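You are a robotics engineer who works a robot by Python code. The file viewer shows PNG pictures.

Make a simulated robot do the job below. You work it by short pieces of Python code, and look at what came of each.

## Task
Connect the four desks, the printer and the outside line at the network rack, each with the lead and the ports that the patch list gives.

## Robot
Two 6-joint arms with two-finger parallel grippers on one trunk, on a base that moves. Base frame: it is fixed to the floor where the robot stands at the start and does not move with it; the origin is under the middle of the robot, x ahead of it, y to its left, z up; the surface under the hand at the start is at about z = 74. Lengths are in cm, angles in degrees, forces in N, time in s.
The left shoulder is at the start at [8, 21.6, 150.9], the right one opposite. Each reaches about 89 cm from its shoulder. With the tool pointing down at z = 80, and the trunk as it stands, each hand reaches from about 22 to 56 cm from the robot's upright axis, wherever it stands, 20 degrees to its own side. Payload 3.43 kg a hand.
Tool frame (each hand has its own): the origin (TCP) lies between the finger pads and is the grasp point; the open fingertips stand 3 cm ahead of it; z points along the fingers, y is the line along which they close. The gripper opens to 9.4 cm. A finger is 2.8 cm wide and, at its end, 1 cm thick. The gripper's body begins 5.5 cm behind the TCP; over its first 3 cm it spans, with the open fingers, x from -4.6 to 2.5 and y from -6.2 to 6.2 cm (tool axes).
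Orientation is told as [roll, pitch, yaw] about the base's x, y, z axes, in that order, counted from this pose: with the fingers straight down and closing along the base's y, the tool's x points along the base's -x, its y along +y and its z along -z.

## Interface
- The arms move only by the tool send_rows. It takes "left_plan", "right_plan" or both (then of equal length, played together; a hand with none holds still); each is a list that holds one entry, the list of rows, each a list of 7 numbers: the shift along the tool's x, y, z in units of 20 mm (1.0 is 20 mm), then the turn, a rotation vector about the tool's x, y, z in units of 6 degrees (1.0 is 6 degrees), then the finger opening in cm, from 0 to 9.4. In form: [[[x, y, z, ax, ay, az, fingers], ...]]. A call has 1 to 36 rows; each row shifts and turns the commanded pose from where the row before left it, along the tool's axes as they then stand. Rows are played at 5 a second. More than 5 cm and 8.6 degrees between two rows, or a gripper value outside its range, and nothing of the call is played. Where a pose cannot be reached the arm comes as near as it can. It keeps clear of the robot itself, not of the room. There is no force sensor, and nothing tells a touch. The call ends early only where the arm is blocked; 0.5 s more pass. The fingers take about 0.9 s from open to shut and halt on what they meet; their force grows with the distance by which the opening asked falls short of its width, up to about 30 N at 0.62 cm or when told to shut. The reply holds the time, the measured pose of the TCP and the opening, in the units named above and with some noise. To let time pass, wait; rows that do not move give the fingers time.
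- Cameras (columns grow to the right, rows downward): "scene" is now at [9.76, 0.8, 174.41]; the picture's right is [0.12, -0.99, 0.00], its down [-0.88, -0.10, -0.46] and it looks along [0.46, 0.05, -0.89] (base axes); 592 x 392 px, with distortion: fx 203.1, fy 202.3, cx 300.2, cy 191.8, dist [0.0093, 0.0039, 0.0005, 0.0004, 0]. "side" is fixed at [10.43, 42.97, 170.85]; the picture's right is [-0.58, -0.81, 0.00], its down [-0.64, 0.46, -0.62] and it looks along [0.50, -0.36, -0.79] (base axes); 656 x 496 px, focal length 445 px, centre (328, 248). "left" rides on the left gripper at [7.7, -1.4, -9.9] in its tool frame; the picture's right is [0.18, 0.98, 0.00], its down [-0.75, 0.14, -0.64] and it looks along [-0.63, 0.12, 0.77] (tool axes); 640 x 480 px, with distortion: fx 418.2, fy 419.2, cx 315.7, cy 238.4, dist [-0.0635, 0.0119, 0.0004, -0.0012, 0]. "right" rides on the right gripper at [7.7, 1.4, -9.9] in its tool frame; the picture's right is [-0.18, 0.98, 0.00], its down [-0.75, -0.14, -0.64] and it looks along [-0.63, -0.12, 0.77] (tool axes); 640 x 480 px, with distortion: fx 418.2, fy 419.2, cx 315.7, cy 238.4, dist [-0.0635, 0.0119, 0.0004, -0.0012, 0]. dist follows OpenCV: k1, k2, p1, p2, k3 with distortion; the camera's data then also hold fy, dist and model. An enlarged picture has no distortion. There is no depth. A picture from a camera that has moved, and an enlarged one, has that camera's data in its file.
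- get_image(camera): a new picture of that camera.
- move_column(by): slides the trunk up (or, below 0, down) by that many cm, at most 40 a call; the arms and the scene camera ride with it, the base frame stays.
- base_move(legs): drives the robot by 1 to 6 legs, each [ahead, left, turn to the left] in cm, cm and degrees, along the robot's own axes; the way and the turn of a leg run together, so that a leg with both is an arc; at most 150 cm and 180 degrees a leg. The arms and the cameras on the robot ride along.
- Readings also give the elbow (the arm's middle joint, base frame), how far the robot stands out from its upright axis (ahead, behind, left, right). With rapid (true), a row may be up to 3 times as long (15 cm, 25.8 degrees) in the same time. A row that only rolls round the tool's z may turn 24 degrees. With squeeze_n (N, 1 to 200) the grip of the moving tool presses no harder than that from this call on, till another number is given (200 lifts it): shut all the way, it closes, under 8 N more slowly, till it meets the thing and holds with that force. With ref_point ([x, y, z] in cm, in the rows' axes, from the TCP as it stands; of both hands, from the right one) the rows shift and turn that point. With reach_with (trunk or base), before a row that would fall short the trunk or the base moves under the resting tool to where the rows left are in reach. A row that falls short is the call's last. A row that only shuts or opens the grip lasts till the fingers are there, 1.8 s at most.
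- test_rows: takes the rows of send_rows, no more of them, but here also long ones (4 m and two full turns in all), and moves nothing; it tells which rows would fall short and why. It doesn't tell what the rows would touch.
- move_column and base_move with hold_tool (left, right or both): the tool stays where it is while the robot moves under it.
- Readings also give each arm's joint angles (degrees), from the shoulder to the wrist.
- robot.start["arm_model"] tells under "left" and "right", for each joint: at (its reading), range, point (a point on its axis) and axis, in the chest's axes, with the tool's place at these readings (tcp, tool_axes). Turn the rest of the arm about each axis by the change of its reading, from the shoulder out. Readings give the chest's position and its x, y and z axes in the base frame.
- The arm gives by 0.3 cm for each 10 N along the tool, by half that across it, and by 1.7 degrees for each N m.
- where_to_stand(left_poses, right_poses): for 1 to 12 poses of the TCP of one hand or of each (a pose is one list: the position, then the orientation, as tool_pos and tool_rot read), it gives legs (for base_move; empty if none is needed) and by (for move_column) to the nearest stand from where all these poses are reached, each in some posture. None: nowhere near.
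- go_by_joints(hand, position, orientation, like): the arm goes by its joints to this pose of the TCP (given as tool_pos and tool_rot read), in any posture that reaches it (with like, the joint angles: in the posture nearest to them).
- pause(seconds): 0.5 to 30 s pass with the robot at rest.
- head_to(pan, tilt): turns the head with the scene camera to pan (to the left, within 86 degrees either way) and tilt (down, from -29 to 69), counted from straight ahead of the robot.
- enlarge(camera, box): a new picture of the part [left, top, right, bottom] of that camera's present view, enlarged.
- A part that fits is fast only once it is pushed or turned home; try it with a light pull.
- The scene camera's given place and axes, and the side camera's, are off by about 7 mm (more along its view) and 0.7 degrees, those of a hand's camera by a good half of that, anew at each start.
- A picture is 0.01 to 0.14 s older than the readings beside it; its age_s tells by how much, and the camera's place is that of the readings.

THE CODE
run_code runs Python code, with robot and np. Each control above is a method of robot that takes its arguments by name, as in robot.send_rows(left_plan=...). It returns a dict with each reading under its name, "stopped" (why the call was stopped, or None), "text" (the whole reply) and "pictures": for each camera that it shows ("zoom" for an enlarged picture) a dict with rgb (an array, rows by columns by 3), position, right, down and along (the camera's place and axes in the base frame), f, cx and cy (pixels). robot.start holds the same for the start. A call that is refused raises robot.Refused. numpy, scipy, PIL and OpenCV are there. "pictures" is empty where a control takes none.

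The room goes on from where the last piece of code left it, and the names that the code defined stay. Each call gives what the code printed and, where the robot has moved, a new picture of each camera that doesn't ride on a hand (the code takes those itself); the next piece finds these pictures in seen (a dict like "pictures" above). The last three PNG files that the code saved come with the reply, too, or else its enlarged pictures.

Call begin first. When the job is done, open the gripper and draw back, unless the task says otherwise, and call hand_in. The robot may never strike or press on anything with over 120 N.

Request:
begin()

```text
The code runs in /workdir/runs/start0.
time_s: 0.0
left_tool_pos: [51.55, 49.2, 111.0]
left_tool_rot: [0.1, 0.0, 0.0]
left_grip_width: 9.39
left_joint angles: [32.4, 29.6, 0.0, 85.7, 0.0, -115.2, -32.4]
left_elbow: [26.12, 32.73, 121.32]
right_tool_pos: [50.7, -34.87, 99.86]
right_tool_rot: [-0.1, 0.1, 0.0]
right_grip_width: 9.4
right_joint angles: [17.3, 14.9, 0.0, 88.4, 0.0, -103.3, -17.3]
right_elbow: [20.28, -25.19, 116.92]
trunk travel left (down, up): [-84.0, 0.0]
robot x, y, heading: [-0.1, 0.03, -0.0]
stands out: [56.8, 33.2, 55.3, 41.0]
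chest position: [0.04, 0.02, 150.88]
chest axes: [[1.0, 0.0, -0.0002], [0.0, 1.0, 0.0], [0.0002, 0.0, 1.0]]
head pan, tilt: [6.8, 62.4]
at 0 s; pictures: scene, side
```

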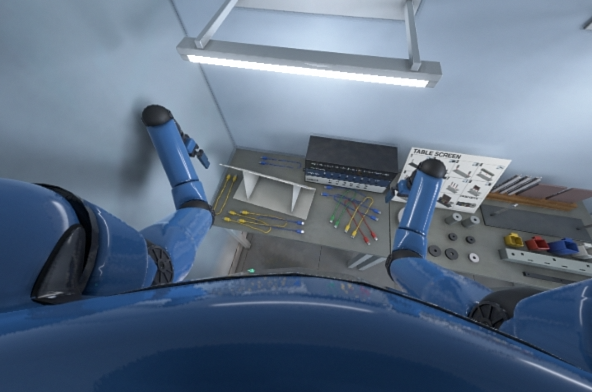

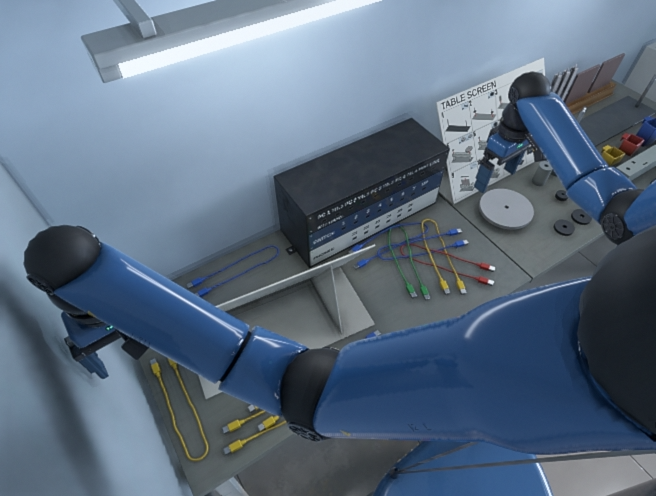

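```python
from PIL import Image
import json
def save(p,name):
    Image.fromarray(np.asarray(p['rgb']).astype(np.uint8)).save(name)
print(robot.start.keys())
print(json.dumps(robot.start['arm_model']))
r=robot.enlarge(camera='scene',box=[200,120,420,260]); save(r['pictures']['zoom'],'a.png'); print(r['text'])
print({k:(v if k!='rgb' else v.shape) for k,v in r['pictures']['zoom'].items()})
r=robot.enlarge(camera='side',box=[270,140,510,320]); save(r['pictures']['zoom'],'b.png')
```

```text
dict_keys(['stopped', 'text', 'time_s', 'left_tool_pos', 'left_tool_rot', 'left_grip_width', 'left_joint angles', 'left_elbow', 'right_tool_pos', 'right_tool_rot', 'right_grip_width', 'right_joint angles', 'right_elbow', 'trunk travel left (down, up)', 'robot x, y, heading', 'stands out', 'chest position', 'chest axes', 'head pan, tilt', 'pictures', 'arm_model'])
{"left": {"at": [32.4, 29.57, 0.0, 85.71, 0.0, -115.17, -32.4], "range": [[-107.0, 107.0], [-66.0, 124.0], [0.0, 0.0], [2.0, 147.0], [-164.0, 164.0], [-115.0, 115.0], [-172.0, 172.0]], "point": [[7.96, 21.56, 10.21], [7.96, 21.56, 0.02], [12.5, 24.43, -9.43], [25.79, 32.87, -29.67], [34.88, 38.64, -28.67], [51.37, 49.1, -19.45], [51.38, 49.11, -26.45]], "axis": [[-0.0002, 0.0, 1.0], [0.5358, -0.8444, 0.0001], [0.0, 0.0, 0.0], [0.5358, -0.8444, 0.0001], [-0.7634, -0.4845, -0.4272], [0.5358, -0.8443, 0.0001], [-0.0018, -0.0011, 1.0]], "slides": [false, false, false, false, false, false, false], "tcp": [51.41, 49.12, -39.95], "tool_axes": [[-1.0, 0.0, -0.0018], [0.0, 1.0, 0.0011], [0.0018, 0.0011, -1.0]]}, "right": {"at": [17.27, 14.91, 0.0, 88.4, 0.0, -103.31, -17.27], "range": [[-107.0, 107.0], [-66.0, 124.0], [0.0, 0.0], [2.0, 147.0], [-164.0, 164.0], [-115.0, 115.0], [-172.0, 172.0]], "point": [[7.96, -21.57, 10.21], [7.96, -21.57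, 0.02], [10.64, -22.4, -10.48], [20.29, -25.4, -34.05], [30.55, -28.59, -35.31], [50.61, -34.83, -30.33], [50.61, -34.83, -37.33]], "axis": [[0.0002, 0.0, -1.0], [-0.2969, -0.9549, -0.0001], [0.0, 0.0, 0.0], [-0.2969, -0.9549, -0.0001], [0.9292, -0.2889, 0.2304], [-0.2969, -0.9549, 0.0], [0.0002, 0.0, -1.0]], "slides": [false, false, false, false, false, false, false], "tcp": [50.62, -34.83, -50.83], "tool_axes": [[-1.0, 0.0, -0.0002], [0.0, 1.0, 0.0], [0.0002, 0.0, -1.0]]}}
2.70 times; it has an f, cx and cy of its own
{'position': array([  9.76,   0.8 , 174.41]), 'right': array([ 0.1177, -0.9931,  0.    ]), 'down': array([-0.8805, -0.1043, -0.4624]), 'along': array([ 0.4592,  0.0544, -0.8867]), 'f': 548.4, 'cx': 269.8, 'cy': 201.2, 'age_s': 0.115, 'rgb': (393, 592, 3)}
at 0 s; pictures: a.png, b.png
```

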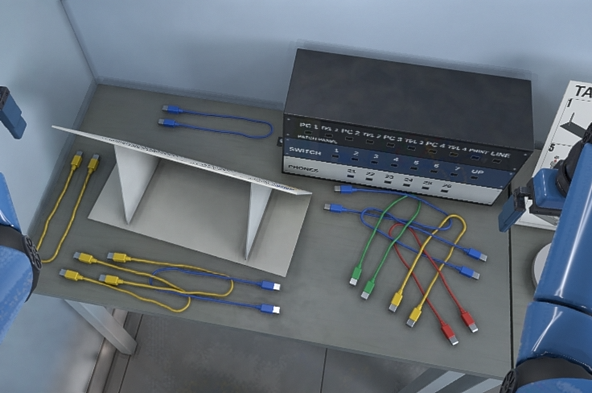

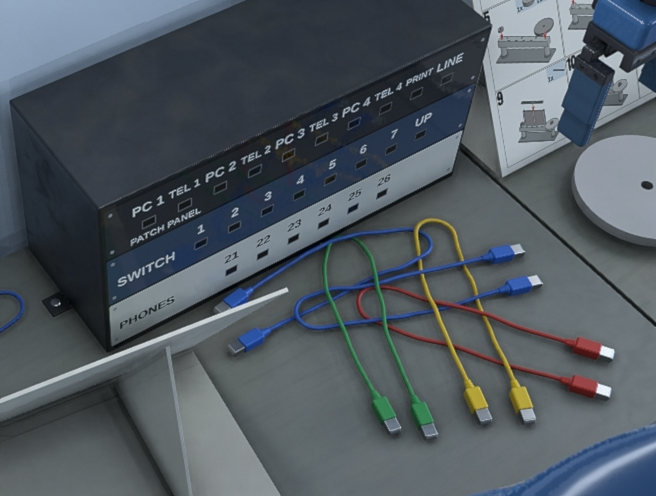

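```python
r=robot.enlarge(camera='scene',box=[210,145,330,235]); save(r['pictures']['zoom'],'a.png')
r=robot.get_image(camera='left'); save(r['pictures']['left'],'b.png')
r=robot.get_image(camera='right'); save(r['pictures']['right'],'c.png')
print({k:(v if k!='rgb' else v.shape) for k,v in r['pictures']['right'].items()})
print(r['text'])
```

```text
{'position': array([ 42.9 , -33.33, 109.89]), 'right': array([1.856e-01, 9.826e-01, 8.000e-04]), 'down': array([ 0.7539, -0.1429,  0.6413]), 'along': array([ 0.6302, -0.1185, -0.7674]), 'f': 418.2, 'cx': 315.7, 'cy': 238.4, 'fy': 419.2, 'dist': array([-0.0635,  0.0119,  0.0004, -0.0012,  0.    ]), 'model': 'radial', 'age_s': 0.099, 'rgb': (480, 640, 3)}
taken
at 0 s; pictures: a.png, b.png, c.png
```

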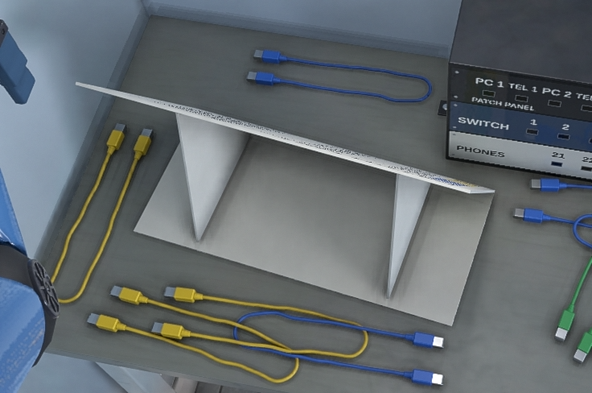

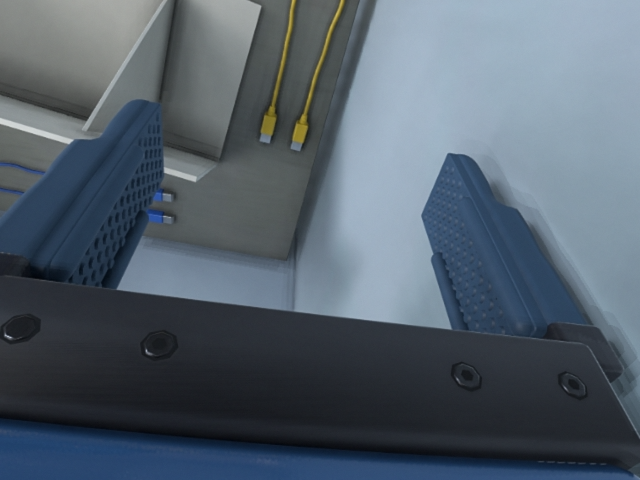

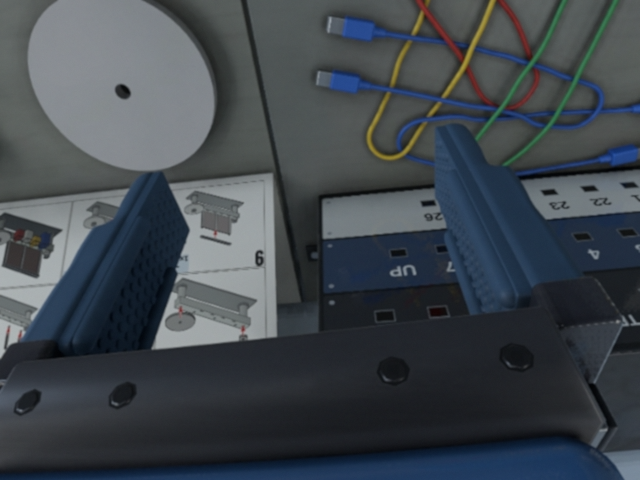

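```python
import cv2
from scipy.spatial.transform import Rotation as Rot
np.set_printoptions(precision=2,suppress=True,linewidth=150)
R0=np.diag([-1.,1.,-1.])
def rpy2R(rpy): return Rot.from_euler('xyz',rpy,degrees=True).as_matrix()@R0
def R2rpy(R): return Rot.from_matrix(R@R0.T).as_euler('xyz',degrees=True)
def Kd(p):
    K=np.array([[p['f'],0,p['cx']],[0,p.get('fy',p['f']),p['cy']],[0,0,1.]])
    d=np.array(p.get('dist',np.zeros(5)),float)
    return K,d
def camR(p):
    M=np.array([p['right'],p['down'],p['along']],float).T
    U,S,Vt=np.linalg.svd(M); return U@Vt
def ray(p,u,v):
    K,d=Kd(p)
    n=cv2.undistortPoints(np.array([[[u,v]]],float),K,d)[0,0]
    w=camR(p)@np.array([n[0],n[1],1.]); return np.array(p['position'],float),w/np.linalg.norm(w)
def onz(p,u,v,z=74.):
    o,w=ray(p,u,v); return o+w*(z-o[2])/w[2]
def onplane(p,u,v,p0,n):
    o,w=ray(p,u,v); return o+w*np.dot(np.array(p0)-o,n)/np.dot(w,n)
def proj(p,X):
    K,d=Kd(p); X=np.atleast_2d(np.array(X,float))
    c=(X-np.array(p['position']))@camR(p)
    uv,_=cv2.projectPoints(c,np.zeros(3),np.zeros(3),K,d); return uv[:,0,:].squeeze()
def tri(obs):
    A=np.zeros((3,3));b=np.zeros(3); rs=[]
    for p,u,v in obs:
        o,w=ray(p,u,v); M=np.eye(3)-np.outer(w,w); A+=M;b+=M@o; rs.append((o,M))
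    X=np.linalg.solve(A,b); return X,[round(float(np.linalg.norm(M@(X-o))),2) for o,M in rs]
sc=robot.enlarge(camera='scene',box=[200,120,420,260])['pictures']['zoom']
sd=robot.enlarge(camera='side',box=[270,140,510,320])['pictures']['zoom']
for n,a,b in [('rack bl',(283,173),(109,350)),('rack br',(493,205),(454,181)),('rack tl',(284,114),(101,207)),('rack tr',(528,143),(491,27)),('rack back l',(297,48),(10,102)),('board top right',(312,193),(288,290)),('green',(354,280),(394,428)),('red',(474,328),(609,354))]:
    print(n,tri([(sc,*a),(sd,*b)]))
for n,a in [('table corner back left',(98,83)),('table front l',(40,295)),('table front r',(505,378)),('table back r',(530,150)),('base1',(88,218)),('base2',(286,276)),('blue',(165,108)),('yel',(80,153))]:
    print(n,onz(sc,*a))
```

```text
rack bl (array([71.13,  5.13, 70.65]), [0.32, 0.32])
rack br (array([ 68.47, -40.3 ,  70.03]), [0.05, 0.05])
rack tl (array([70.78,  5.39, 92.53]), [0.3, 0.3])
rack tr (array([ 67.29, -37.41,  94.63]), [0.31, 0.31])
rack back l (array([87.41,  4.55, 91.94]), [0.18, 0.18])
board top right (array([53.68, -1.07, 94.12]), [0.01, 0.01])
green (array([ 47.44, -11.37,  71.79]), [0.07, 0.07])
red (array([ 40.74, -34.05,  72.48]), [0.26, 0.26])
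table corner back left [87.86 50.3  74.  ]
table front l [36.72 47.87 74.  ]
table front r [ 31.65 -38.48  74.  ]
table back r [ 80.85 -47.65  74.  ]
base1 [53.59 43.2  74.  ]
base2 [45.98  1.95 74.  ]
blue [82.62 33.34 74.  ]
yel [68.61 49.14 74.  ]
at 0 s; pictures: 007_zoom.png, 008_zoom.png
```

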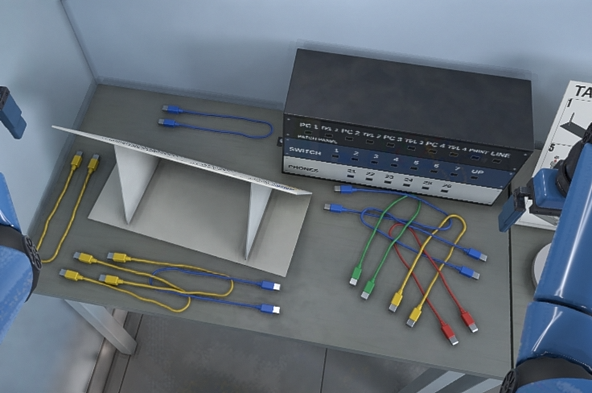

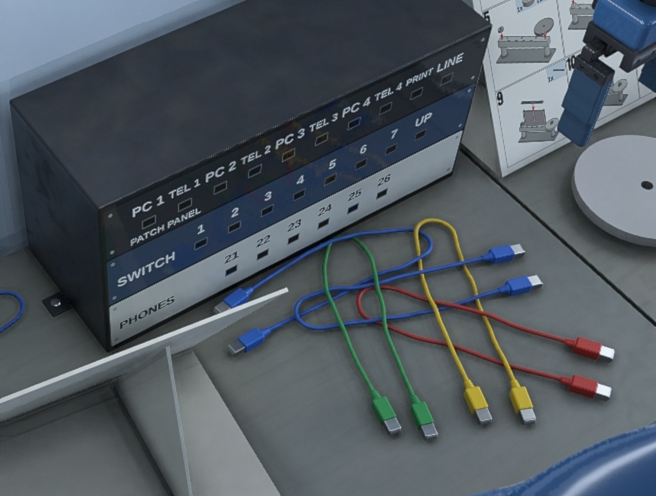

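```python
S0=robot.start['pictures']
print(tri([(S0['scene'],188,58),(S0['side'],120,72)]))
print(tri([(S0['scene'],177,47),(S0['side'],82,38)]))
last=robot.start
def upd(r):
    global last
    if 'left_tool_pos' in r: last=r
    return r
def pose(h): return np.array(last[h+'_tool_pos'],float), rpy2R(last[h+'_tool_rot'])
def rows_between(p0,Ra,p1,Rb,g,step=4.0,astep=8.0,nmin=1):
    rv=Rot.from_matrix(Ra.T@Rb).as_rotvec(degrees=True)
    n=int(max(nmin,np.ceil(np.linalg.norm(p1-p0)/step),np.ceil(np.linalg.norm(rv)/astep)))
    rows=[];R=Ra.copy();dR=Rot.from_rotvec(rv/n,degrees=True).as_matrix()
    for i in range(n):
        d=R.T@((p1-p0)/n)
        rows.append([float(x) for x in (*(d/2),*(rv/n/6),g)]); R=R@dR
    return rows
p,R=pose('left')
for yaw in (170,-170,150,-150):
  for tp in ([68,22,112],[72,22,110]):
    Rt=Rot.from_euler('y',-20,degrees=True).as_matrix()@rpy2R([0,0,yaw])
    rows=rows_between(p,R,np.array(tp,float),Rt,9.4)
    print(yaw,tp,len(rows),robot.test_rows(left_plan=[rows])['text'])
```

```text
(array([ 59.75,  35.07, 144.58]), [0.11, 0.11])
(array([ 60.58,  37.  , 147.57]), [1.05, 1.05])
170 [68, 22, 112] 22 every row is in reach
170 [72, 22, 110] 22 every row is in reach
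-170 [68, 22, 112] 22 every row is in reach
-170 [72, 22, 110] 22 every row is in reach
150 [68, 22, 112] 19 every row is in reach
150 [72, 22, 110] 19 every row is in reach
-150 [68, 22, 112] 19 every row is in reach
-150 [72, 22, 110] 19 every row is in reach
at 0 s; pictures: scene, side
```

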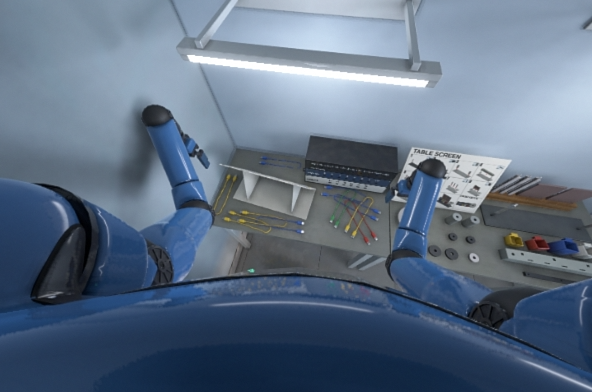

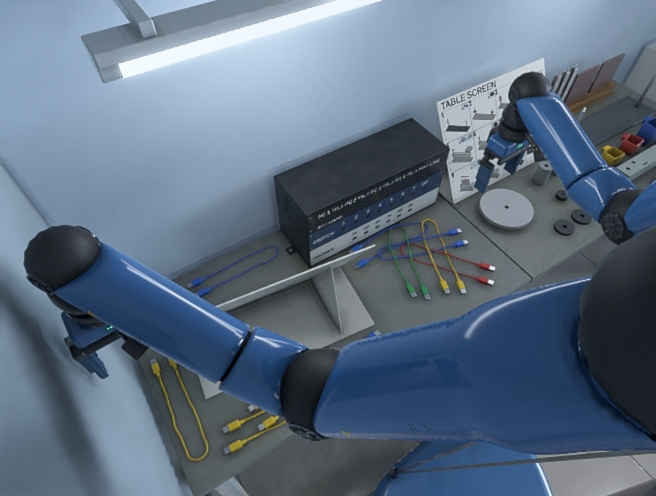

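```python
grip={'left':9.4,'right':9.4}
def state(h):
    return f"{h}: {last[h+'_tool_pos']} {last[h+'_tool_rot']} g={last[h+'_grip_width']} j={last[h+'_joint angles']}"
def go(h,*wps,g=None,step=4.0,astep=8.0,quiet=False,**kw):
    if g is not None: grip[h]=g
    p,R=pose(h); rows=[]
    for (p1,R1) in wps:
        p1=p if p1 is None else np.array(p1,float)
        R1=R if R1 is None else (np.array(R1) if np.ndim(R1)==2 else rpy2R(R1))
        rows+=rows_between(p,R,p1,R1,grip[h],step,astep); p,R=p1,R1
    for i in range(0,len(rows),36):
        r=upd(robot.send_rows(**{h+'_plan':[rows[i:i+36]]},**kw))
        if r['stopped']: print('STOPPED',r['stopped'],r['text']); break
    pe,Re=pose(h)
    if not quiet: print(state(h),'err',pe-p,round(np.degrees(Rot.from_matrix(R.T@Re).magnitude()),1))
    return r
def img(c,name=None):
    p=robot.get_image(camera=c)['pictures'][c]
    if name: save(p,name)
    return p
def zoom(c,box,name=None):
    p=robot.enlarge(camera=c,box=[int(b) for b in box])['pictures']['zoom']
    if name: save(p,name)
    return p
def Ry(a): return Rot.from_euler('y',a,degrees=True).as_matrix()
def Rz(a): return Rot.from_euler('z',a,degrees=True).as_matrix()
def Rx(a): return Rot.from_euler('x',a,degrees=True).as_matrix()
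r=go('left',([56,24,111],[0,0,0]))
print(r['text'])
r=go('left',([58,22,111],[0,0,80]),([66,21,110],Ry(-15)@rpy2R([0,0,160])))
L1=img('left','a.png')
```

```text
left: [51.91, 47.9, 110.72] [0.1, 0.0, 0.0] g=9.39 j=[31.1, 29.0, 0.0, 86.4, -0.1, -115.3, -31.1] err [-4.09 23.9  -0.28] 0.1
time_s: 0.6
left_tool_pos: [51.91, 47.9, 110.72]
left_tool_rot: [0.1, 0.0, 0.0]
left_grip_width: 9.39
left_joint angles: [31.1, 29.0, 0.0, 86.4, -0.1, -115.3, -31.1]
left_elbow: [25.7, 32.24, 121.03]
left hand out of reach, approached as far as the arm can: row 1 (row 1: joint 5 at its end (1 is at the shoulder); short by 2.6 cm and 0.0 degrees)
right_tool_pos: [50.66, -34.75, 99.82]
right_tool_rot: [-0.1, 0.2, 0.0]
right_grip_width: 9.4
right_joint angles: [17.2, 14.9, 0.0, 88.3, 0.0, -103.2, -17.3]
right_elbow: [20.28, -25.19, 116.92]
left joints allow a turn about the tool's z of: [140.0, -200.0]
trunk travel left (down, up): [-84.0, 0.0]
robot x, y, heading: [-0.1, 0.03, -0.0]
stands out: [57.2, 33.2, 54.1, 41.1]
chest position: [-0.01, -0.12, 150.93]
chest axes: [[1.0, 0.0, -0.0004], [0.0, 1.0, 0.0004], [0.0004, -0.0004, 1.0]]
head pan, tilt: [6.8, 62.4]
left: [52.22, 46.66, 110.65] [0.2, -0.3, 3.9] g=9.39 j=[29.7, 28.3, 0.0, 87.3, 0.0, -115.2, -25.8] err [-13.78  25.66   0.65] 156.3
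at 1 s; pictures: scene, side, a.png
```

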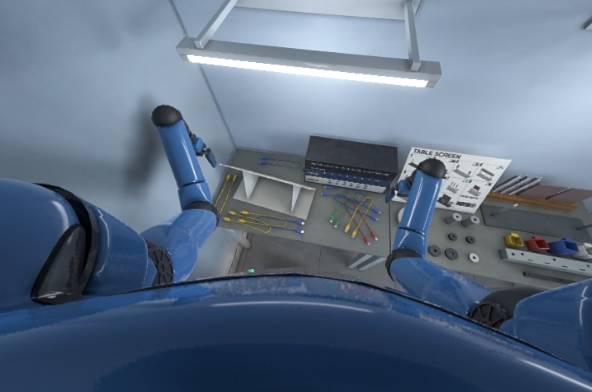

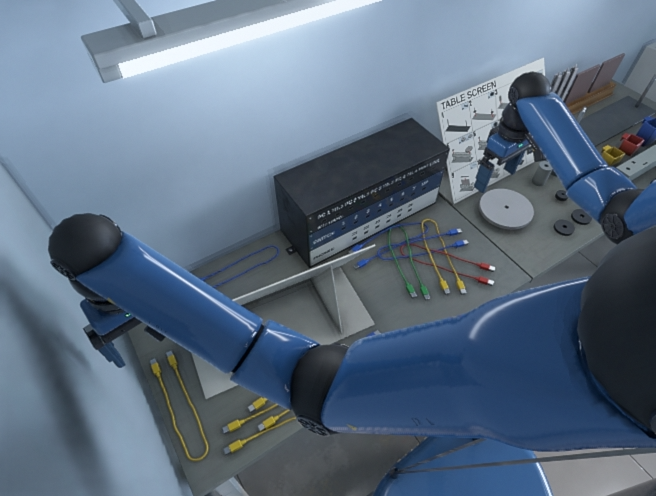

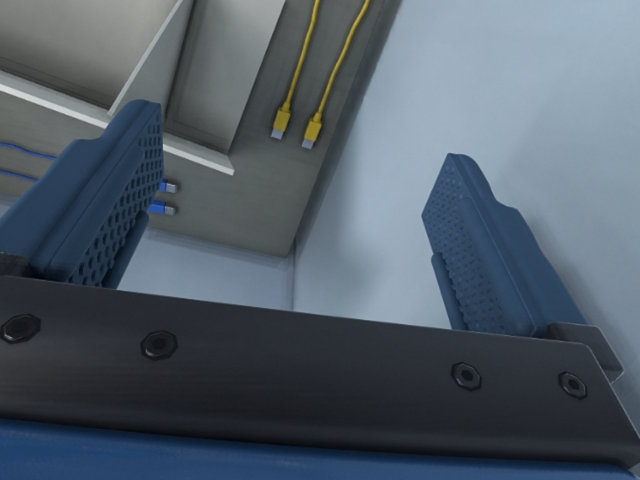

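```python
from scipy.optimize import least_squares
AM=robot.start['arm_model']
def fk(h,q,full=False):
    m=AM[h]; Rr=np.eye(3); t=np.zeros(3); pts=[]
    for i in range(7):
        a=np.array(m['axis'][i]); pt=np.array(m['point'][i]); pts.append(Rr@pt+t)
        if np.linalg.norm(a)<0.5: continue
        Ri=Rot.from_rotvec(a/np.linalg.norm(a)*(q[i]-m['at'][i]),degrees=True).as_matrix()
        t=t+Rr@(pt-Ri@pt); Rr=Rr@Ri
    P=Rr@np.array(m['tcp'])+t; Rt=Rr@np.array(m['tool_axes']).T
    return (P,Rt,pts) if full else (P,Rt)
def chest(): return np.array(last['chest position']),np.array(last['chest axes']).T
IDX=[0,1,3,4,5,6]
def ik(h,p,R,q0=None,ch=None):
    c,C=chest() if ch is None else ch
    pc=C.T@(np.array(p)-c); Rc=C.T@R
    rg=np.array(AM[h]['range'])[IDX]
    q0=np.array(last[h+'_joint angles'] if q0 is None else q0,float)
    def f(x):
        q=np.zeros(7);q[IDX]=x; P,Rt=fk(h,q)
        return np.r_[P-pc,Rot.from_matrix(Rt.T@Rc).as_rotvec()*20]
    s=least_squares(f,np.clip(q0[IDX],rg[:,0]+.01,rg[:,1]-.01),bounds=(rg[:,0],rg[:,1]))
    q=np.zeros(7);q[IDX]=s.x; return q,float(np.linalg.norm(s.fun))
class Short(Exception): pass
def mkrows(h,wps,step=4.0,astep=8.0):
    p,R=pose(h); rows=[]
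    for (p1,R1) in wps:
        p1=p if p1 is None else np.array(p1,float)
        R1=R if R1 is None else (np.array(R1) if np.ndim(R1)==2 else rpy2R(R1))
        rows+=rows_between(p,R,p1,R1,grip[h],step,astep); p,R=p1,R1
    return rows,p,R
def go(h,*wps,g=None,step=4.0,astep=8.0,quiet=False,test=True,**kw):
    if g is not None: grip[h]=g
    rows,p,R=mkrows(h,wps,step,astep)
    if test:
        t=robot.test_rows(**{h+'_plan':[rows[:36]]})['text']
        if 'every row is in reach' not in t: raise Short(t)
    for i in range(0,len(rows),36):
        r=upd(robot.send_rows(**{h+'_plan':[rows[i:i+36]]},**kw))
        if r['stopped'] or 'out of reach' in r['text']: print(r['text']); raise Short(str(r['stopped']))
    pe,Re=pose(h)
    if not quiet: print(state(h),'err',pe-p,round(np.degrees(Rot.from_matrix(R.T@Re).magnitude()),1))
    return r
r=go('left',([57,42,110],Ry(-15)@R0),([62,25,110],Ry(-15)@R0))
r=go('left',([64,22,110],Ry(-15)@rpy2R([0,0,80])),([67,21,110],Ry(-15)@rpy2R([0,0,160])))
L1=img('left','a.png')
```

```text
left: [62.01, 25.09, 110.05] [0.3, -15.1, -0.1] g=9.39 j=[4.0, 24.7, 0.0, 90.9, 0.9, -100.4, -3.7] err [0.01 0.09 0.05] 0.3
left: [67.02, 20.92, 110.02] [-5.1, 14.0, 159.6] g=9.39 j=[-0.5, 32.6, 0.0, 77.7, -0.1, -95.3, 160.7] err [ 0.02 -0.08  0.02] 0.3
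at 8 s; pictures: scene, side, a.png
```

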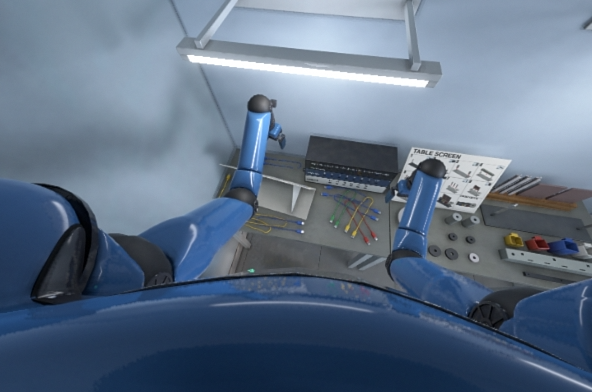

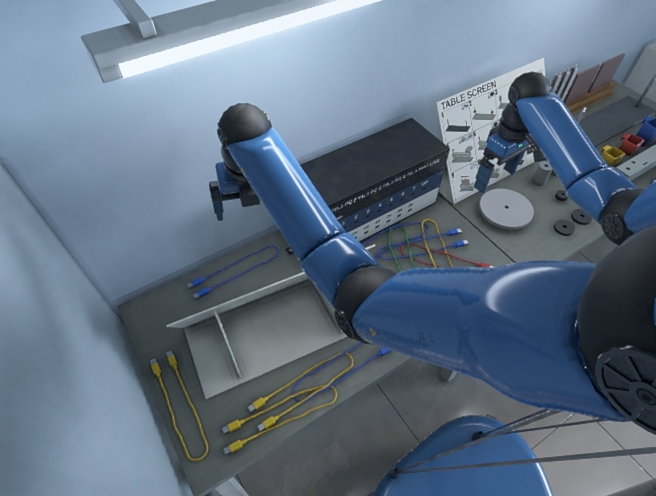

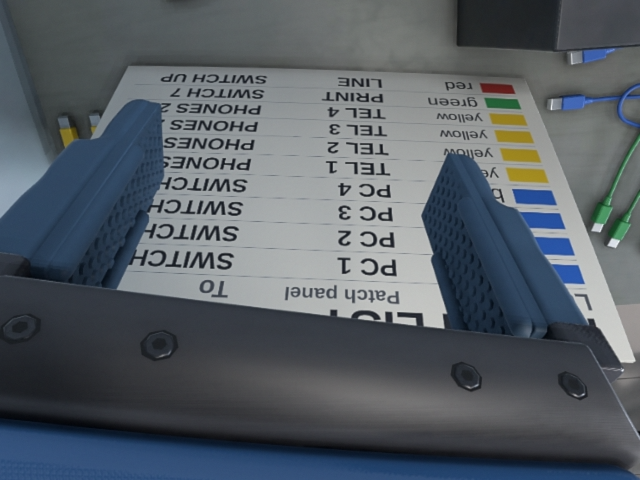

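```python
def saver(p,name): Image.fromarray(np.asarray(p['rgb'])[::-1,::-1].astype(np.uint8)).save(name)
Rl=Ry(-10)@rpy2R([0,0,160])
r=go('left',([67,31,110],Rl))
L2=img('left'); saver(L2,'a.png')
z=zoom('left',[140,20,480,275]); saver(z,'b.png')
r=go('left',([65,11,110],Rl))
L3=img('left'); saver(L3,'c.png')
```

```text
left: [67.04, 31.23, 109.7] [-3.6, 9.5, 159.8] g=9.39 j=[9.8, 37.0, 0.0, 70.3, 1.7, -97.3, 150.6] err [ 0.04  0.23 -0.3 ] 0.2
left: [64.95, 10.78, 110.23] [-3.6, 9.4, 159.9] g=9.39 j=[-11.4, 33.8, 0.0, 76.7, -2.2, -100.5, 171.0] err [-0.05 -0.22  0.23] 0.3
at 11 s; pictures: scene, side, a.png, b.png, c.png
```

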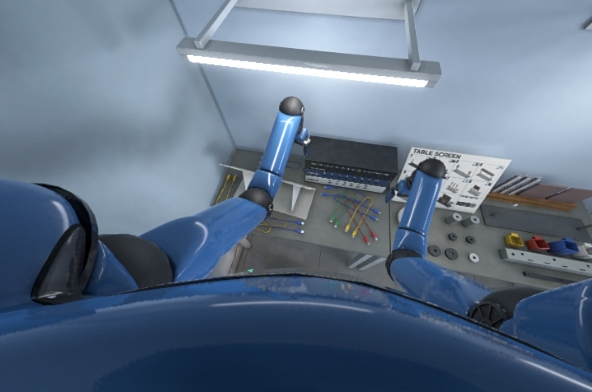

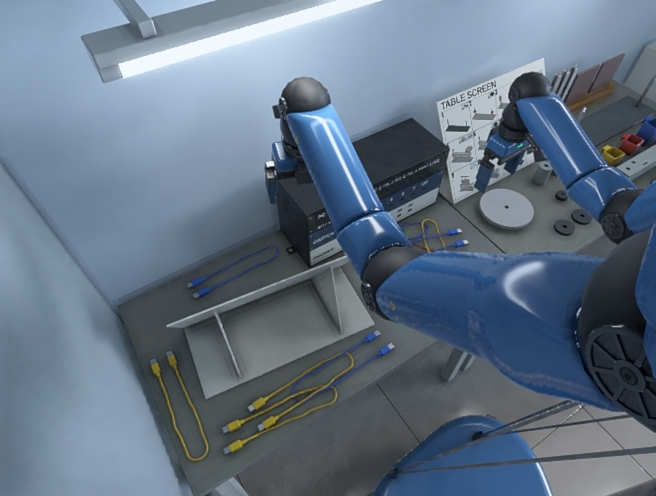

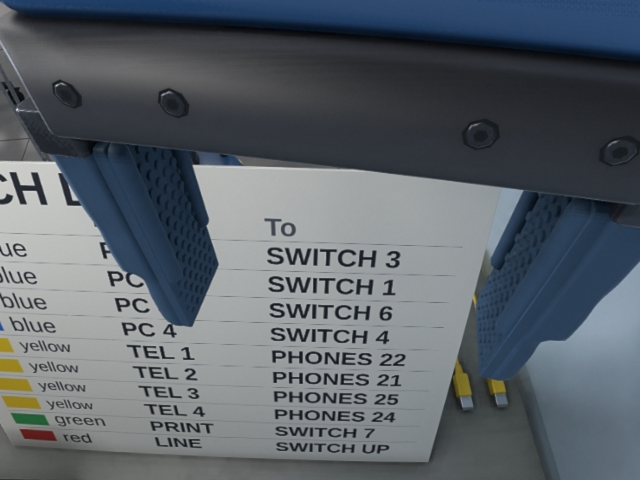

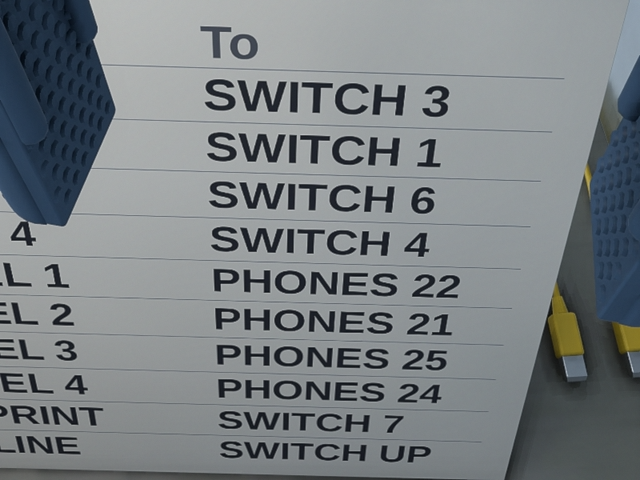

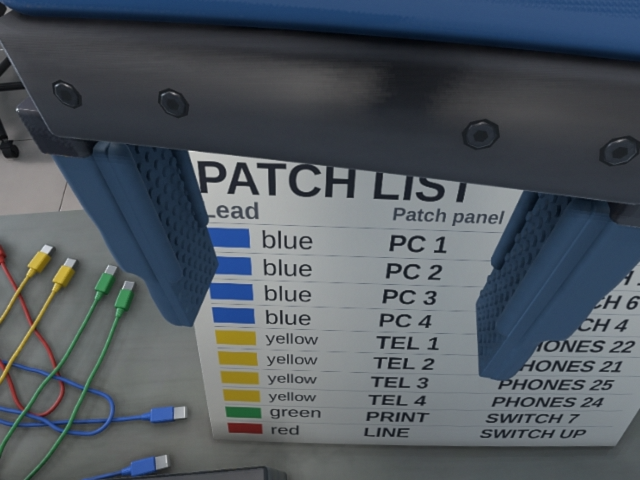

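```python
import time
r=go('left',([62,22,110],Ry(-15)@rpy2R([0,0,80])),([52,28,108],Ry(-20)@R0))
def TR(th,yaw=0,flip=False,roll=0):
    return Rz(yaw)@Rx(roll)@Ry(-th)@(Rz(180) if flip else np.eye(3))@R0
r=go('right',([48,-20,96],TR(30)))
V=[]
def shot(h,name=None):
    r=robot.get_image(camera=h); p=r['pictures'][h]
    p['tp'],p['tR']=pose(h); p['hand']=h
    if name: saver(p,name)
    return p
V.append(shot('right','a.png'))
z=zoom('right',[190,60,450,255]); saver(z,'b.png')
print(robot.get_image(camera='right').keys())
```

```text
left: [51.88, 28.19, 107.86] [-0.6, -20.1, -0.5] g=9.39 j=[10.6, 6.6, 0.0, 111.9, 4.4, -98.9, -9.7] err [-0.12  0.19 -0.14] 0.9
right: [47.95, -20.02, 96.09] [0.2, -30.0, 0.0] g=9.4 j=[-2.6, -9.3, 0.0, 104.9, -1.2, -65.6, 2.7] err [-0.05 -0.02  0.09] 0.2
dict_keys(['stopped', 'text', 'taken', 'pictures'])
at 17 s; pictures: scene, side, a.png, b.png
```

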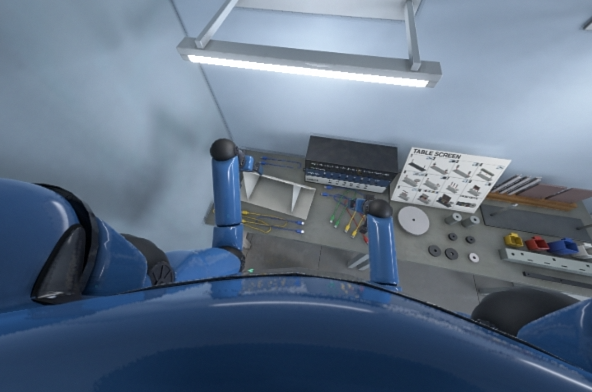

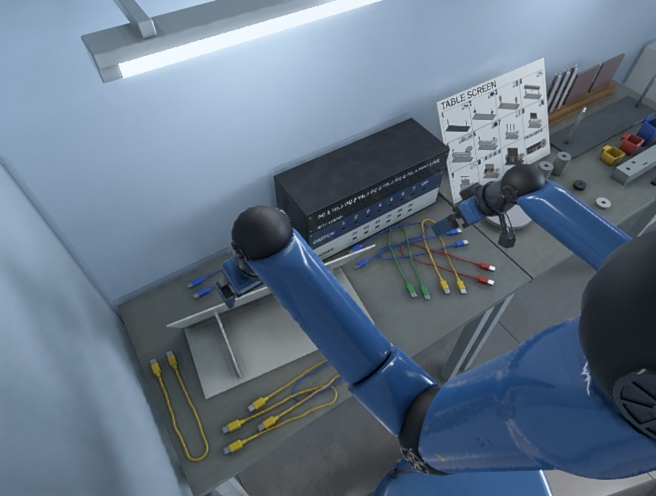

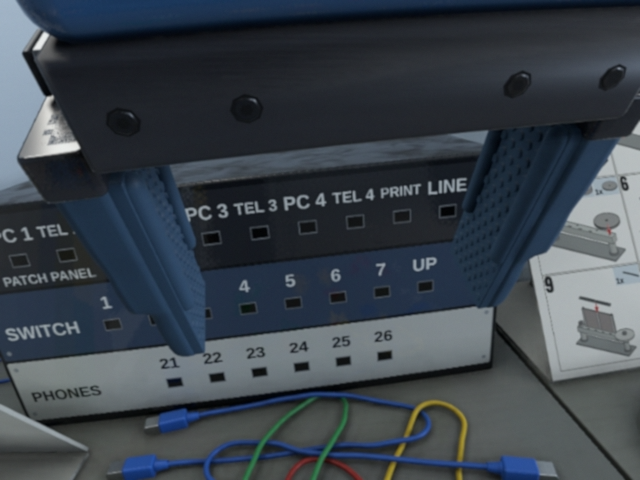

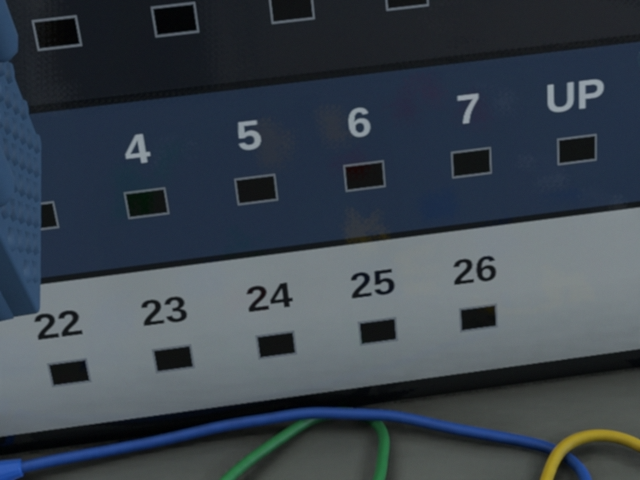

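```python
def mosaic(ps,name,cols=2,rot=True,scale=1.0):
    ims=[np.asarray(p['rgb'])[::-1,::-1] if rot else np.asarray(p['rgb']) for p in ps]
    while len(ims)%cols: ims.append(np.zeros_like(ims[0]))
    M=np.vstack([np.hstack(ims[i:i+cols]) for i in range(0,len(ims),cols)])
    if scale!=1: M=cv2.resize(np.ascontiguousarray(M),None,fx=scale,fy=scale,interpolation=cv2.INTER_AREA)
    Image.fromarray(M.astype(np.uint8)).save(name)
for p,R in [([54,-24,91],TR(45,20)),([57,-18,88],TR(45,0)),([52,-17,95],TR(40,-18)),([52,-22,97],TR(50,5,roll=25)),([52,-22,97],TR(50,5,roll=-20))]:
    go('right',(p,R)); V.append(shot('right'))
mosaic(V[1:5],'a.png'); saver(V[5],'b.png')
```

```text
right: [54.17, -24.18, 91.01] [0.3, -45.2, 19.9] g=9.4 j=[13.2, -1.7, 0.0, 81.9, 33.3, -45.3, -49.5] err [ 0.17 -0.18  0.01] 0.3
right: [57.13, -17.95, 87.96] [-0.5, -44.9, 0.1] g=9.4 j=[-6.3, 2.3, 0.0, 71.8, -10.0, -29.7, 13.1] err [ 0.13  0.05 -0.04] 0.4
right: [51.81, -17.13, 95.11] [0.1, -40.1, -18.1] g=9.4 j=[-15.3, -4.9, 0.0, 94.9, -24.7, -57.4, 40.6] err [-0.19 -0.13  0.11] 0.1
right: [52.05, -21.88, 96.88] [35.8, -43.9, -21.4] g=9.4 j=[14.0, -8.6, 0.0, 95.3, 42.8, -48.2, -25.5] err [ 0.05  0.12 -0.12] 0.3
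right: [51.9, -22.15, 97.04] [-29.5, -46.1, 27.1] g=9.4 j=[-5.5, -11.3, 0.0, 98.8, -21.9, -37.8, 2.5] err [-0.1  -0.15  0.04] 0.1
at 24 s; pictures: scene, side, a.png, b.png
```

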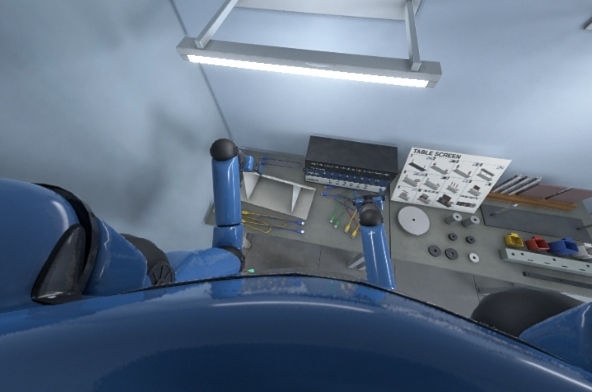

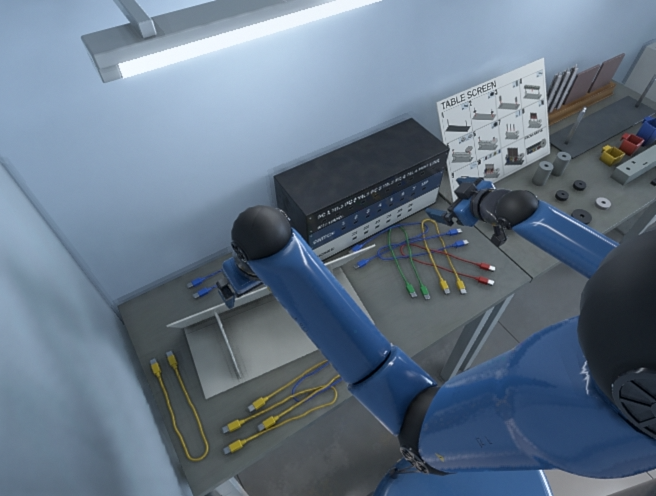

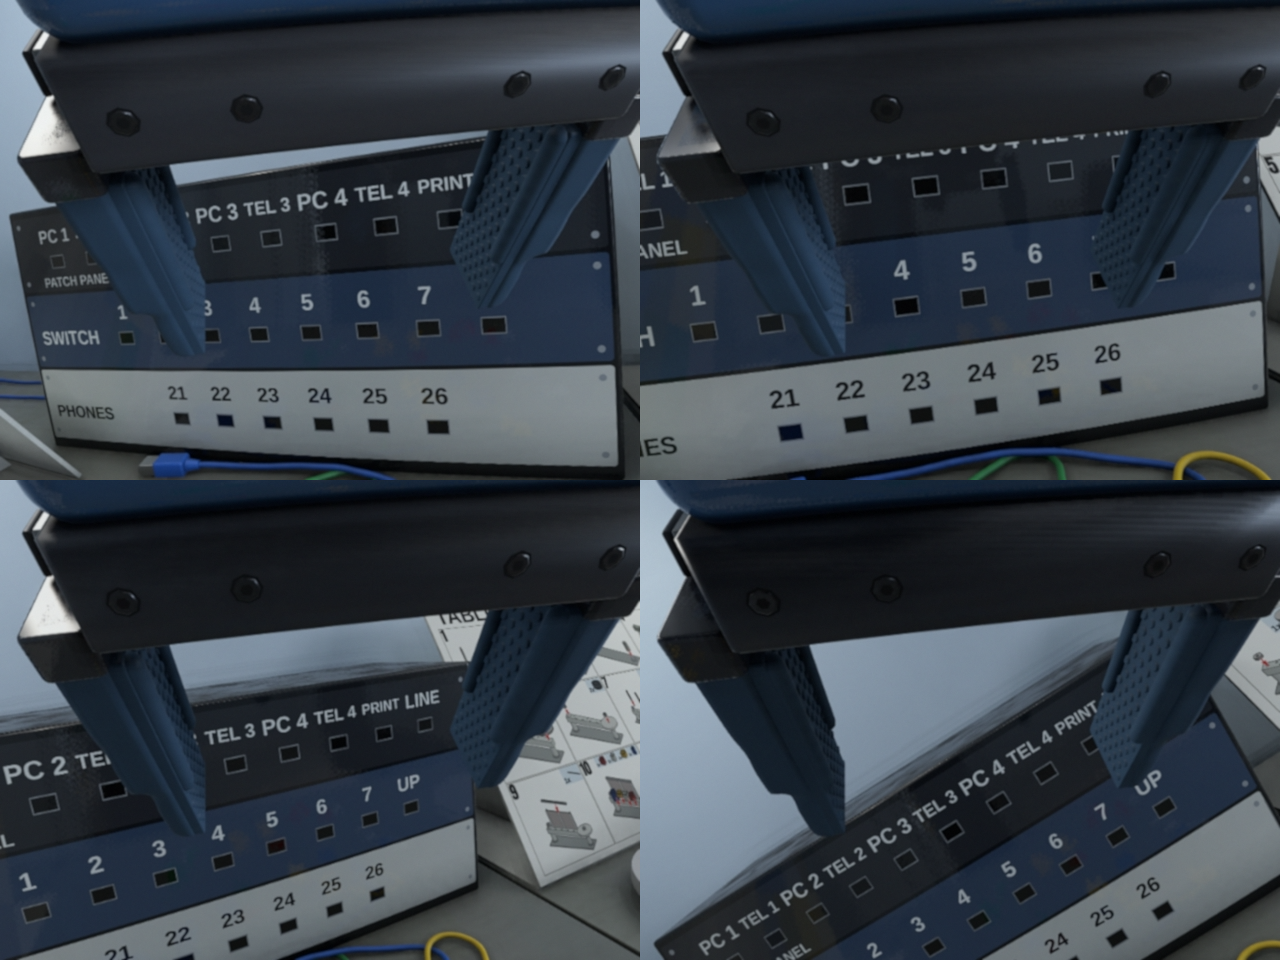

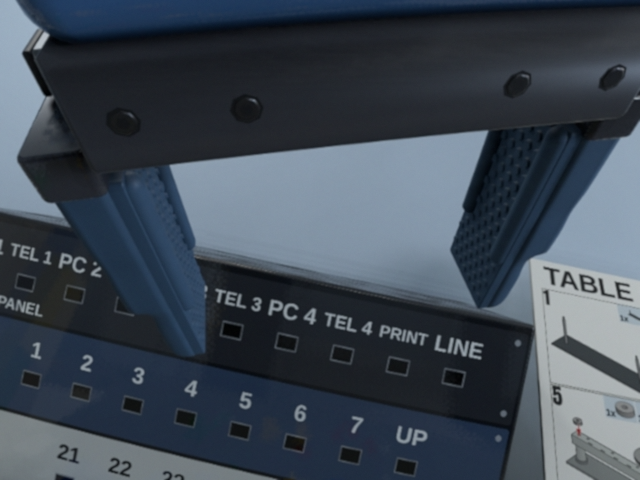

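```python
TOP=['PC1','TEL1','PC2','TEL2','PC3','TEL3','PC4','TEL4','PRINT','LINE']
PORT={n:(2,i) for i,n in enumerate(TOP)}
PORT.update({f'S{i}':(1,i) for i in range(1,8)}); PORT['UP']=(1,8)
PORT.update({f'P{21+i}':(0,2+i) for i in range(6)})
man=[dict(PC3=(211,238),LINE=(448,211),PC1=(20,260),S1=(112,324),UP=(425,286),P21=(175,382),P26=(385,355)),
dict(PC1=(58,261),TEL4=(385,226),S1=(127,338),UP=(494,326),P21=(181,419),P26=(438,427)),
dict(PC3=(216,194),TEL4=(420,171),S1=(64,331),P21=(151,432),P26=(471,386)),
dict(PC2=(45,324),LINE=(425,244),S1=(36,432),UP=(411,327),P26=(377,414)),
dict(TEL1=(135,458),TEL4=(406,293),UP=(524,326),P26=(522,429)),
dict(TEL1=(25,282),LINE=(453,377),S1=(31,380),UP=(406,467))]
obs=[(i,n,639-u,479-v) for i,m in enumerate(man) for n,(u,v) in m.items()]
# nominal hand-eye
def nominal(p): return p['tR'].T@(np.array(p['position'])-p['tp']), p['tR'].T@camR(p)
for p in V: 
    t,Rc=nominal(p); print(t,Rc.T.ravel())
HE0={'right':(np.mean([nominal(p)[0] for p in V],0),Rot.from_matrix([nominal(p)[1] for p in V]).mean().as_matrix())}
def rackpt(rk,n):
    row,i=PORT[n]; yaw=rk[2]; ey=Rz(yaw)@np.array([0,1,0.])
    return np.array([rk[0],rk[1],rk[4+row]])+ey*(4.5-i)*rk[3]
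def withHE(p,he,dp=None):
    t0,Rc0=HE0[p['hand']]
    q=dict(p); tR=p['tR']; tp=p['tp']
    if dp is not None: tp=tp+dp[:3]; tR=tR@Rot.from_rotvec(dp[3:],degrees=True).as_matrix()
    Rc=tR@Rot.from_rotvec(he[3:],degrees=True).as_matrix()@Rc0
    q['position']=tp+tR@(t0+he[:3]); q['right'],q['down'],q['along']=Rc.T; return q
def fit(V,obs,rk0,he0,sp=0.03,sr=0.08,px=0.3):
    def f(x):
        rk=x[:7];he=x[7:13];D=x[13:].reshape(-1,6); res=[]
        for i,p in enumerate(V):
            o=[a for a in obs if a[0]==i]
            if not o: continue
            q=withHE(p,he,D[i]); uv=proj(q,[rackpt(rk,a[1]) for a in o]).reshape(-1,2)
            res.append(((uv-np.array([a[2:] for a in o]))/px).ravel())
        res+= [he[:3]/0.4,he[3:]/0.5,(D[:,:3]/sp).ravel(),(D[:,3:]/sr).ravel()]
        return np.concatenate(res)
    s=least_squares(f,np.r_[rk0,he0,np.zeros(6*len(V))],loss='soft_l1',f_scale=2)
    cov=np.linalg.inv(s.jac.T@s.jac)
    return s.x[:7],s.x[7:13],s.x[13:].reshape(-1,6),s.fun[:2*len(obs)]*px,np.sqrt(np.diag(cov))[:13]
rk,he,D,res,sd_=fit(V,obs,[67,-16,-3,3.6,78,84,90],np.zeros(6),px=0.6)
print(rk,he,np.sqrt((res**2).mean()),sd_); print(D)
```

```text
[  7.64   1.35 -10.  ] [-0.18  0.98 -0.   -0.75 -0.14 -0.64 -0.63 -0.12  0.77]
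[  7.72   1.55 -10.09] [-0.18  0.98  0.   -0.75 -0.14 -0.64 -0.63 -0.12  0.77]
[  7.7    1.52 -10.17] [-0.18  0.98  0.   -0.75 -0.14 -0.64 -0.63 -0.12  0.76]
[ 7.78  1.47 -9.97] [-0.18  0.98 -0.   -0.75 -0.14 -0.64 -0.63 -0.12  0.77]
[ 7.64  1.58 -9.91] [-0.19  0.98  0.   -0.75 -0.14 -0.64 -0.63 -0.12  0.77]
[ 7.65  1.57 -9.99] [-0.18  0.98 -0.   -0.75 -0.14 -0.64 -0.63 -0.12  0.77]
[ 67.51 -16.85  -6.75   3.86  77.64  84.19  90.66] [ 0.09  0.07 -0.45 -0.71  0.35  1.15] 9.97753216379085 [0.16 0.14 0.58 0.04 0.18 0.16 0.15 0.19 0.21 0.18 0.29 0.22 0.32]
[[-0.01  0.01 -0.   -0.04  0.03 -0.04]
 [ 0.03  0.02 -0.01  0.06  0.05  0.  ]
 [-0.06  0.03  0.01 -0.16 -0.01 -0.11]
 [-0.03  0.01 -0.   -0.02  0.04 -0.06]
 [ 0.07 -0.06  0.03  0.06 -0.53  0.14]
 [ 0.01 -0.03 -0.03  0.05  0.06  0.12]]
at 24 s; pictures: none, as the robot has not moved
```

```python
for o,r_ in zip(obs,res.reshape(-1,2)): print(o,r_)
for i in range(6):
    r=upd(robot.pause(seconds=0.5)); p=robot.get_image(camera='right')['pictures']['right']
    print(r['right_tool_pos'],r['right_tool_rot'],r['right_joint angles'],r['chest position'],np.array(p['position']),p['along'].tolist())
```

```text
(0, 'PC3', 428, 241) [-15.73   0.49]
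(0, 'LINE', 191, 268) [-20.48   3.9 ]
(0, 'PC1', 619, 219) [-19.21  -1.49]
(0, 'S1', 527, 155) [ 3.21 -0.96]
(0, 'UP', 214, 193) [2.01 0.1 ]
(0, 'P21', 464, 97) [3.13 0.37]
(0, 'P26', 254, 124) [ 2.41 -0.82]
(1, 'PC1', 581, 218) [-17.27  -3.74]
(1, 'TEL4', 254, 253) [-20.92   3.19]
(1, 'S1', 512, 141) [ 0.47 -1.37]
(1, 'UP', 145, 153) [6.65 0.46]
(1, 'P21', 458, 60) [-0.51  1.25]
(1, 'P26', 201, 52) [ 5.26 -1.56]
(2, 'PC3', 423, 285) [-21.99  -0.47]
(2, 'TEL4', 219, 308) [-24.49   6.95]
(2, 'S1', 575, 148) [ 2.18 -4.72]
(2, 'P21', 488, 47) [ 2.6  -0.12]
(2, 'P26', 168, 93) [2.18 0.67]
(3, 'PC2', 594, 155) [-24.8    0.26]
(3, 'LINE', 214, 235) [-19.02   5.45]
(3, 'S1', 603, 47) [ 4.39 -3.29]
(3, 'UP', 228, 152) [0.77 0.22]
(3, 'P26', 262, 65) [ 0.63 -0.64]
(4, 'TEL1', 504, 21) [-19.13   8.69]
(4, 'TEL4', 233, 186) [-15.76  13.74]
(4, 'UP', 115, 153) [ 2.58 -0.08]
(4, 'P26', 117, 50) [ 0.82 -1.53]
(5, 'TEL1', 614, 197) [-20.4   -9.69]
(5, 'LINE', 186, 102) [-24.38  -4.41]
(5, 'S1', 608, 99) [0.66 0.96]
(5, 'UP', 233, 12) [5.06 1.13]
[51.92, -22.15, 97.07] [-29.5, -46.1, 27.1] [-5.5, -11.3, 0.0, 98.8, -21.8, -38.0, 2.4] [0.02, 0.06, 150.85] [ 39.25 -21.57  97.06] [0.9992, -0.0274, 0.0304]
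[51.93, -22.16, 97.07] [-29.5, -46.1, 27.1] [-5.5, -11.3, 0.0, 98.8, -21.8, -38.0, 2.3] [0.02, 0.05, 150.85] [ 39.25 -21.57  97.06] [0.9992, -0.0275, 0.0303]
[51.92, -22.16, 97.07] [-29.5, -46.1, 27.1] [-5.5, -11.3, 0.0, 98.8, -21.8, -38.0, 2.3] [0.03, 0.05, 150.85] [ 39.25 -21.57  97.06] [0.9992, -0.0274, 0.0302]
[51.92, -22.16, 97.07] [-29.5, -46.1, 27.1] [-5.5, -11.3, 0.0, 98.8, -21.8, -38.0, 2.3] [0.03, 0.05, 150.85] [ 39.25 -21.57  97.06] [0.9992, -0.0274, 0.0302]
[51.92, -22.15, 97.07] [-29.5, -46.1, 27.1] [-5.5, -11.3, 0.0, 98.8, -21.8, -38.0, 2.3] [0.02, 0.05, 150.85] [ 39.25 -21.57  97.06] [0.9992, -0.0274, 0.0302]
[51.92, -22.16, 97.07] [-29.5, -46.1, 27.1] [-5.5, -11.3, 0.0, 98.8, -21.8, -37.9, 2.3] [0.02, 0.05, 150.85] [ 39.25 -21.57  97.06] [0.9992, -0.0274, 0.0302]
at 27 s; pictures: scene, side
```

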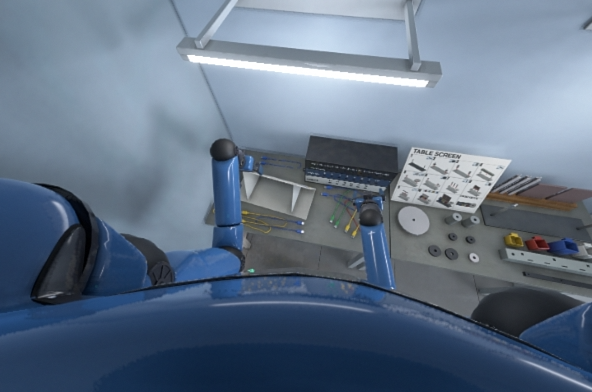

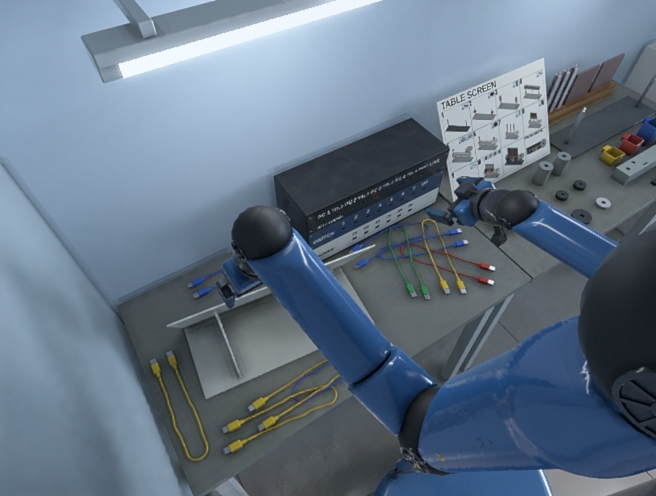

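```python
def rackpt(rk,n):
    row,i=PORT[n]; yaw=rk[2]; ey=Rz(yaw)@np.array([0,1,0.])
    return np.array([rk[0],rk[1],rk[4+row]])+ey*((4.5-i)*rk[3]+(rk[7] if row==2 else rk[8] if row==0 else 0))
def fit(V,obs,rk0,he0,sp=0.02,sr=0.05,px=0.3):
    def f(x):
        rk=x[:9];he=x[9:15];D=x[15:].reshape(-1,6); res=[]
        for i,p in enumerate(V):
            o=[a for a in obs if a[0]==i]
            if not o: continue
            q=withHE(p,he,D[i]); uv=proj(q,[rackpt(rk,a[1]) for a in o]).reshape(-1,2)
            res.append(((uv-np.array([a[2:] for a in o]))/px).ravel())
        res+= [he[:3]/0.4,he[3:]/0.5,(D[:,:3]/sp).ravel(),(D[:,3:]/sr).ravel()]
        return np.concatenate(res)
    s=least_squares(f,np.r_[rk0,he0,np.zeros(6*len(V))],loss='soft_l1',f_scale=2)
    cov=np.linalg.inv(s.jac.T@s.jac)
    return s.x[:9],s.x[9:15],s.x[15:].reshape(-1,6),s.fun[:2*len(obs)]*px,np.sqrt(np.diag(cov))[:15]
rk,he,D,res,sd_=fit(V,obs,[67,-16,-3,3.6,78,84,90,1.8,0],np.zeros(6),px=0.6,sp=.1,sr=.2)
print(rk,he,np.sqrt((res**2).mean()),sd_)
def settle(s=1.0): return upd(robot.pause(seconds=s))
def shot(h,name=None,wait=1.0):
    if wait: settle(wait)
    r=robot.get_image(camera=h); p=r['pictures'][h]
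    p['tp'],p['tR']=pose(h); p['hand']=h
    if name: saver(p,name)
    return p
V2=[shot('right')]
for p,R in [([52,-22,97],TR(50,5,roll=25)),([52,-17,95],TR(40,-18)),([48,-20,96],TR(30)),([54,-24,91],TR(45,20)),([57,-18,88],TR(45,0)),([61,-20,88],TR(40,0))]:
    go('right',(p,R),quiet=True); V2.append(shot('right'))
for p in V2: print(nominal(p)[0])
q=withHE(V2[-1],he); uv=proj(q,rackpt(rk,'S5')); print(uv)
z=zoom('right',[uv[0]-53,uv[1]-40,uv[0]+53,uv[1]+40]); saver(z,'a.png')
saver(V2[-1],'b.png')
```

```text
[ 67.51 -17.14  -3.85   3.79  77.69  84.17  90.65   1.9   -0.01] [ 0.2   0.59 -0.03  0.43 -0.24 -0.02] 0.33278631303342765 [0.23 0.17 0.39 0.04 0.27 0.23 0.2  0.03 0.02 0.24 0.22 0.22 0.25 0.19 0.27]
[  7.64   1.58 -10.  ]
[ 7.71  1.62 -9.95]
[  7.81   1.46 -10.04]
[  7.71   1.6  -10.05]
[  7.58   1.43 -10.07]
[  7.74   1.39 -10.04]
[ 7.65  1.39 -9.96]
[335.09 167.81]
at 41 s; pictures: scene, side, a.png, b.png
```

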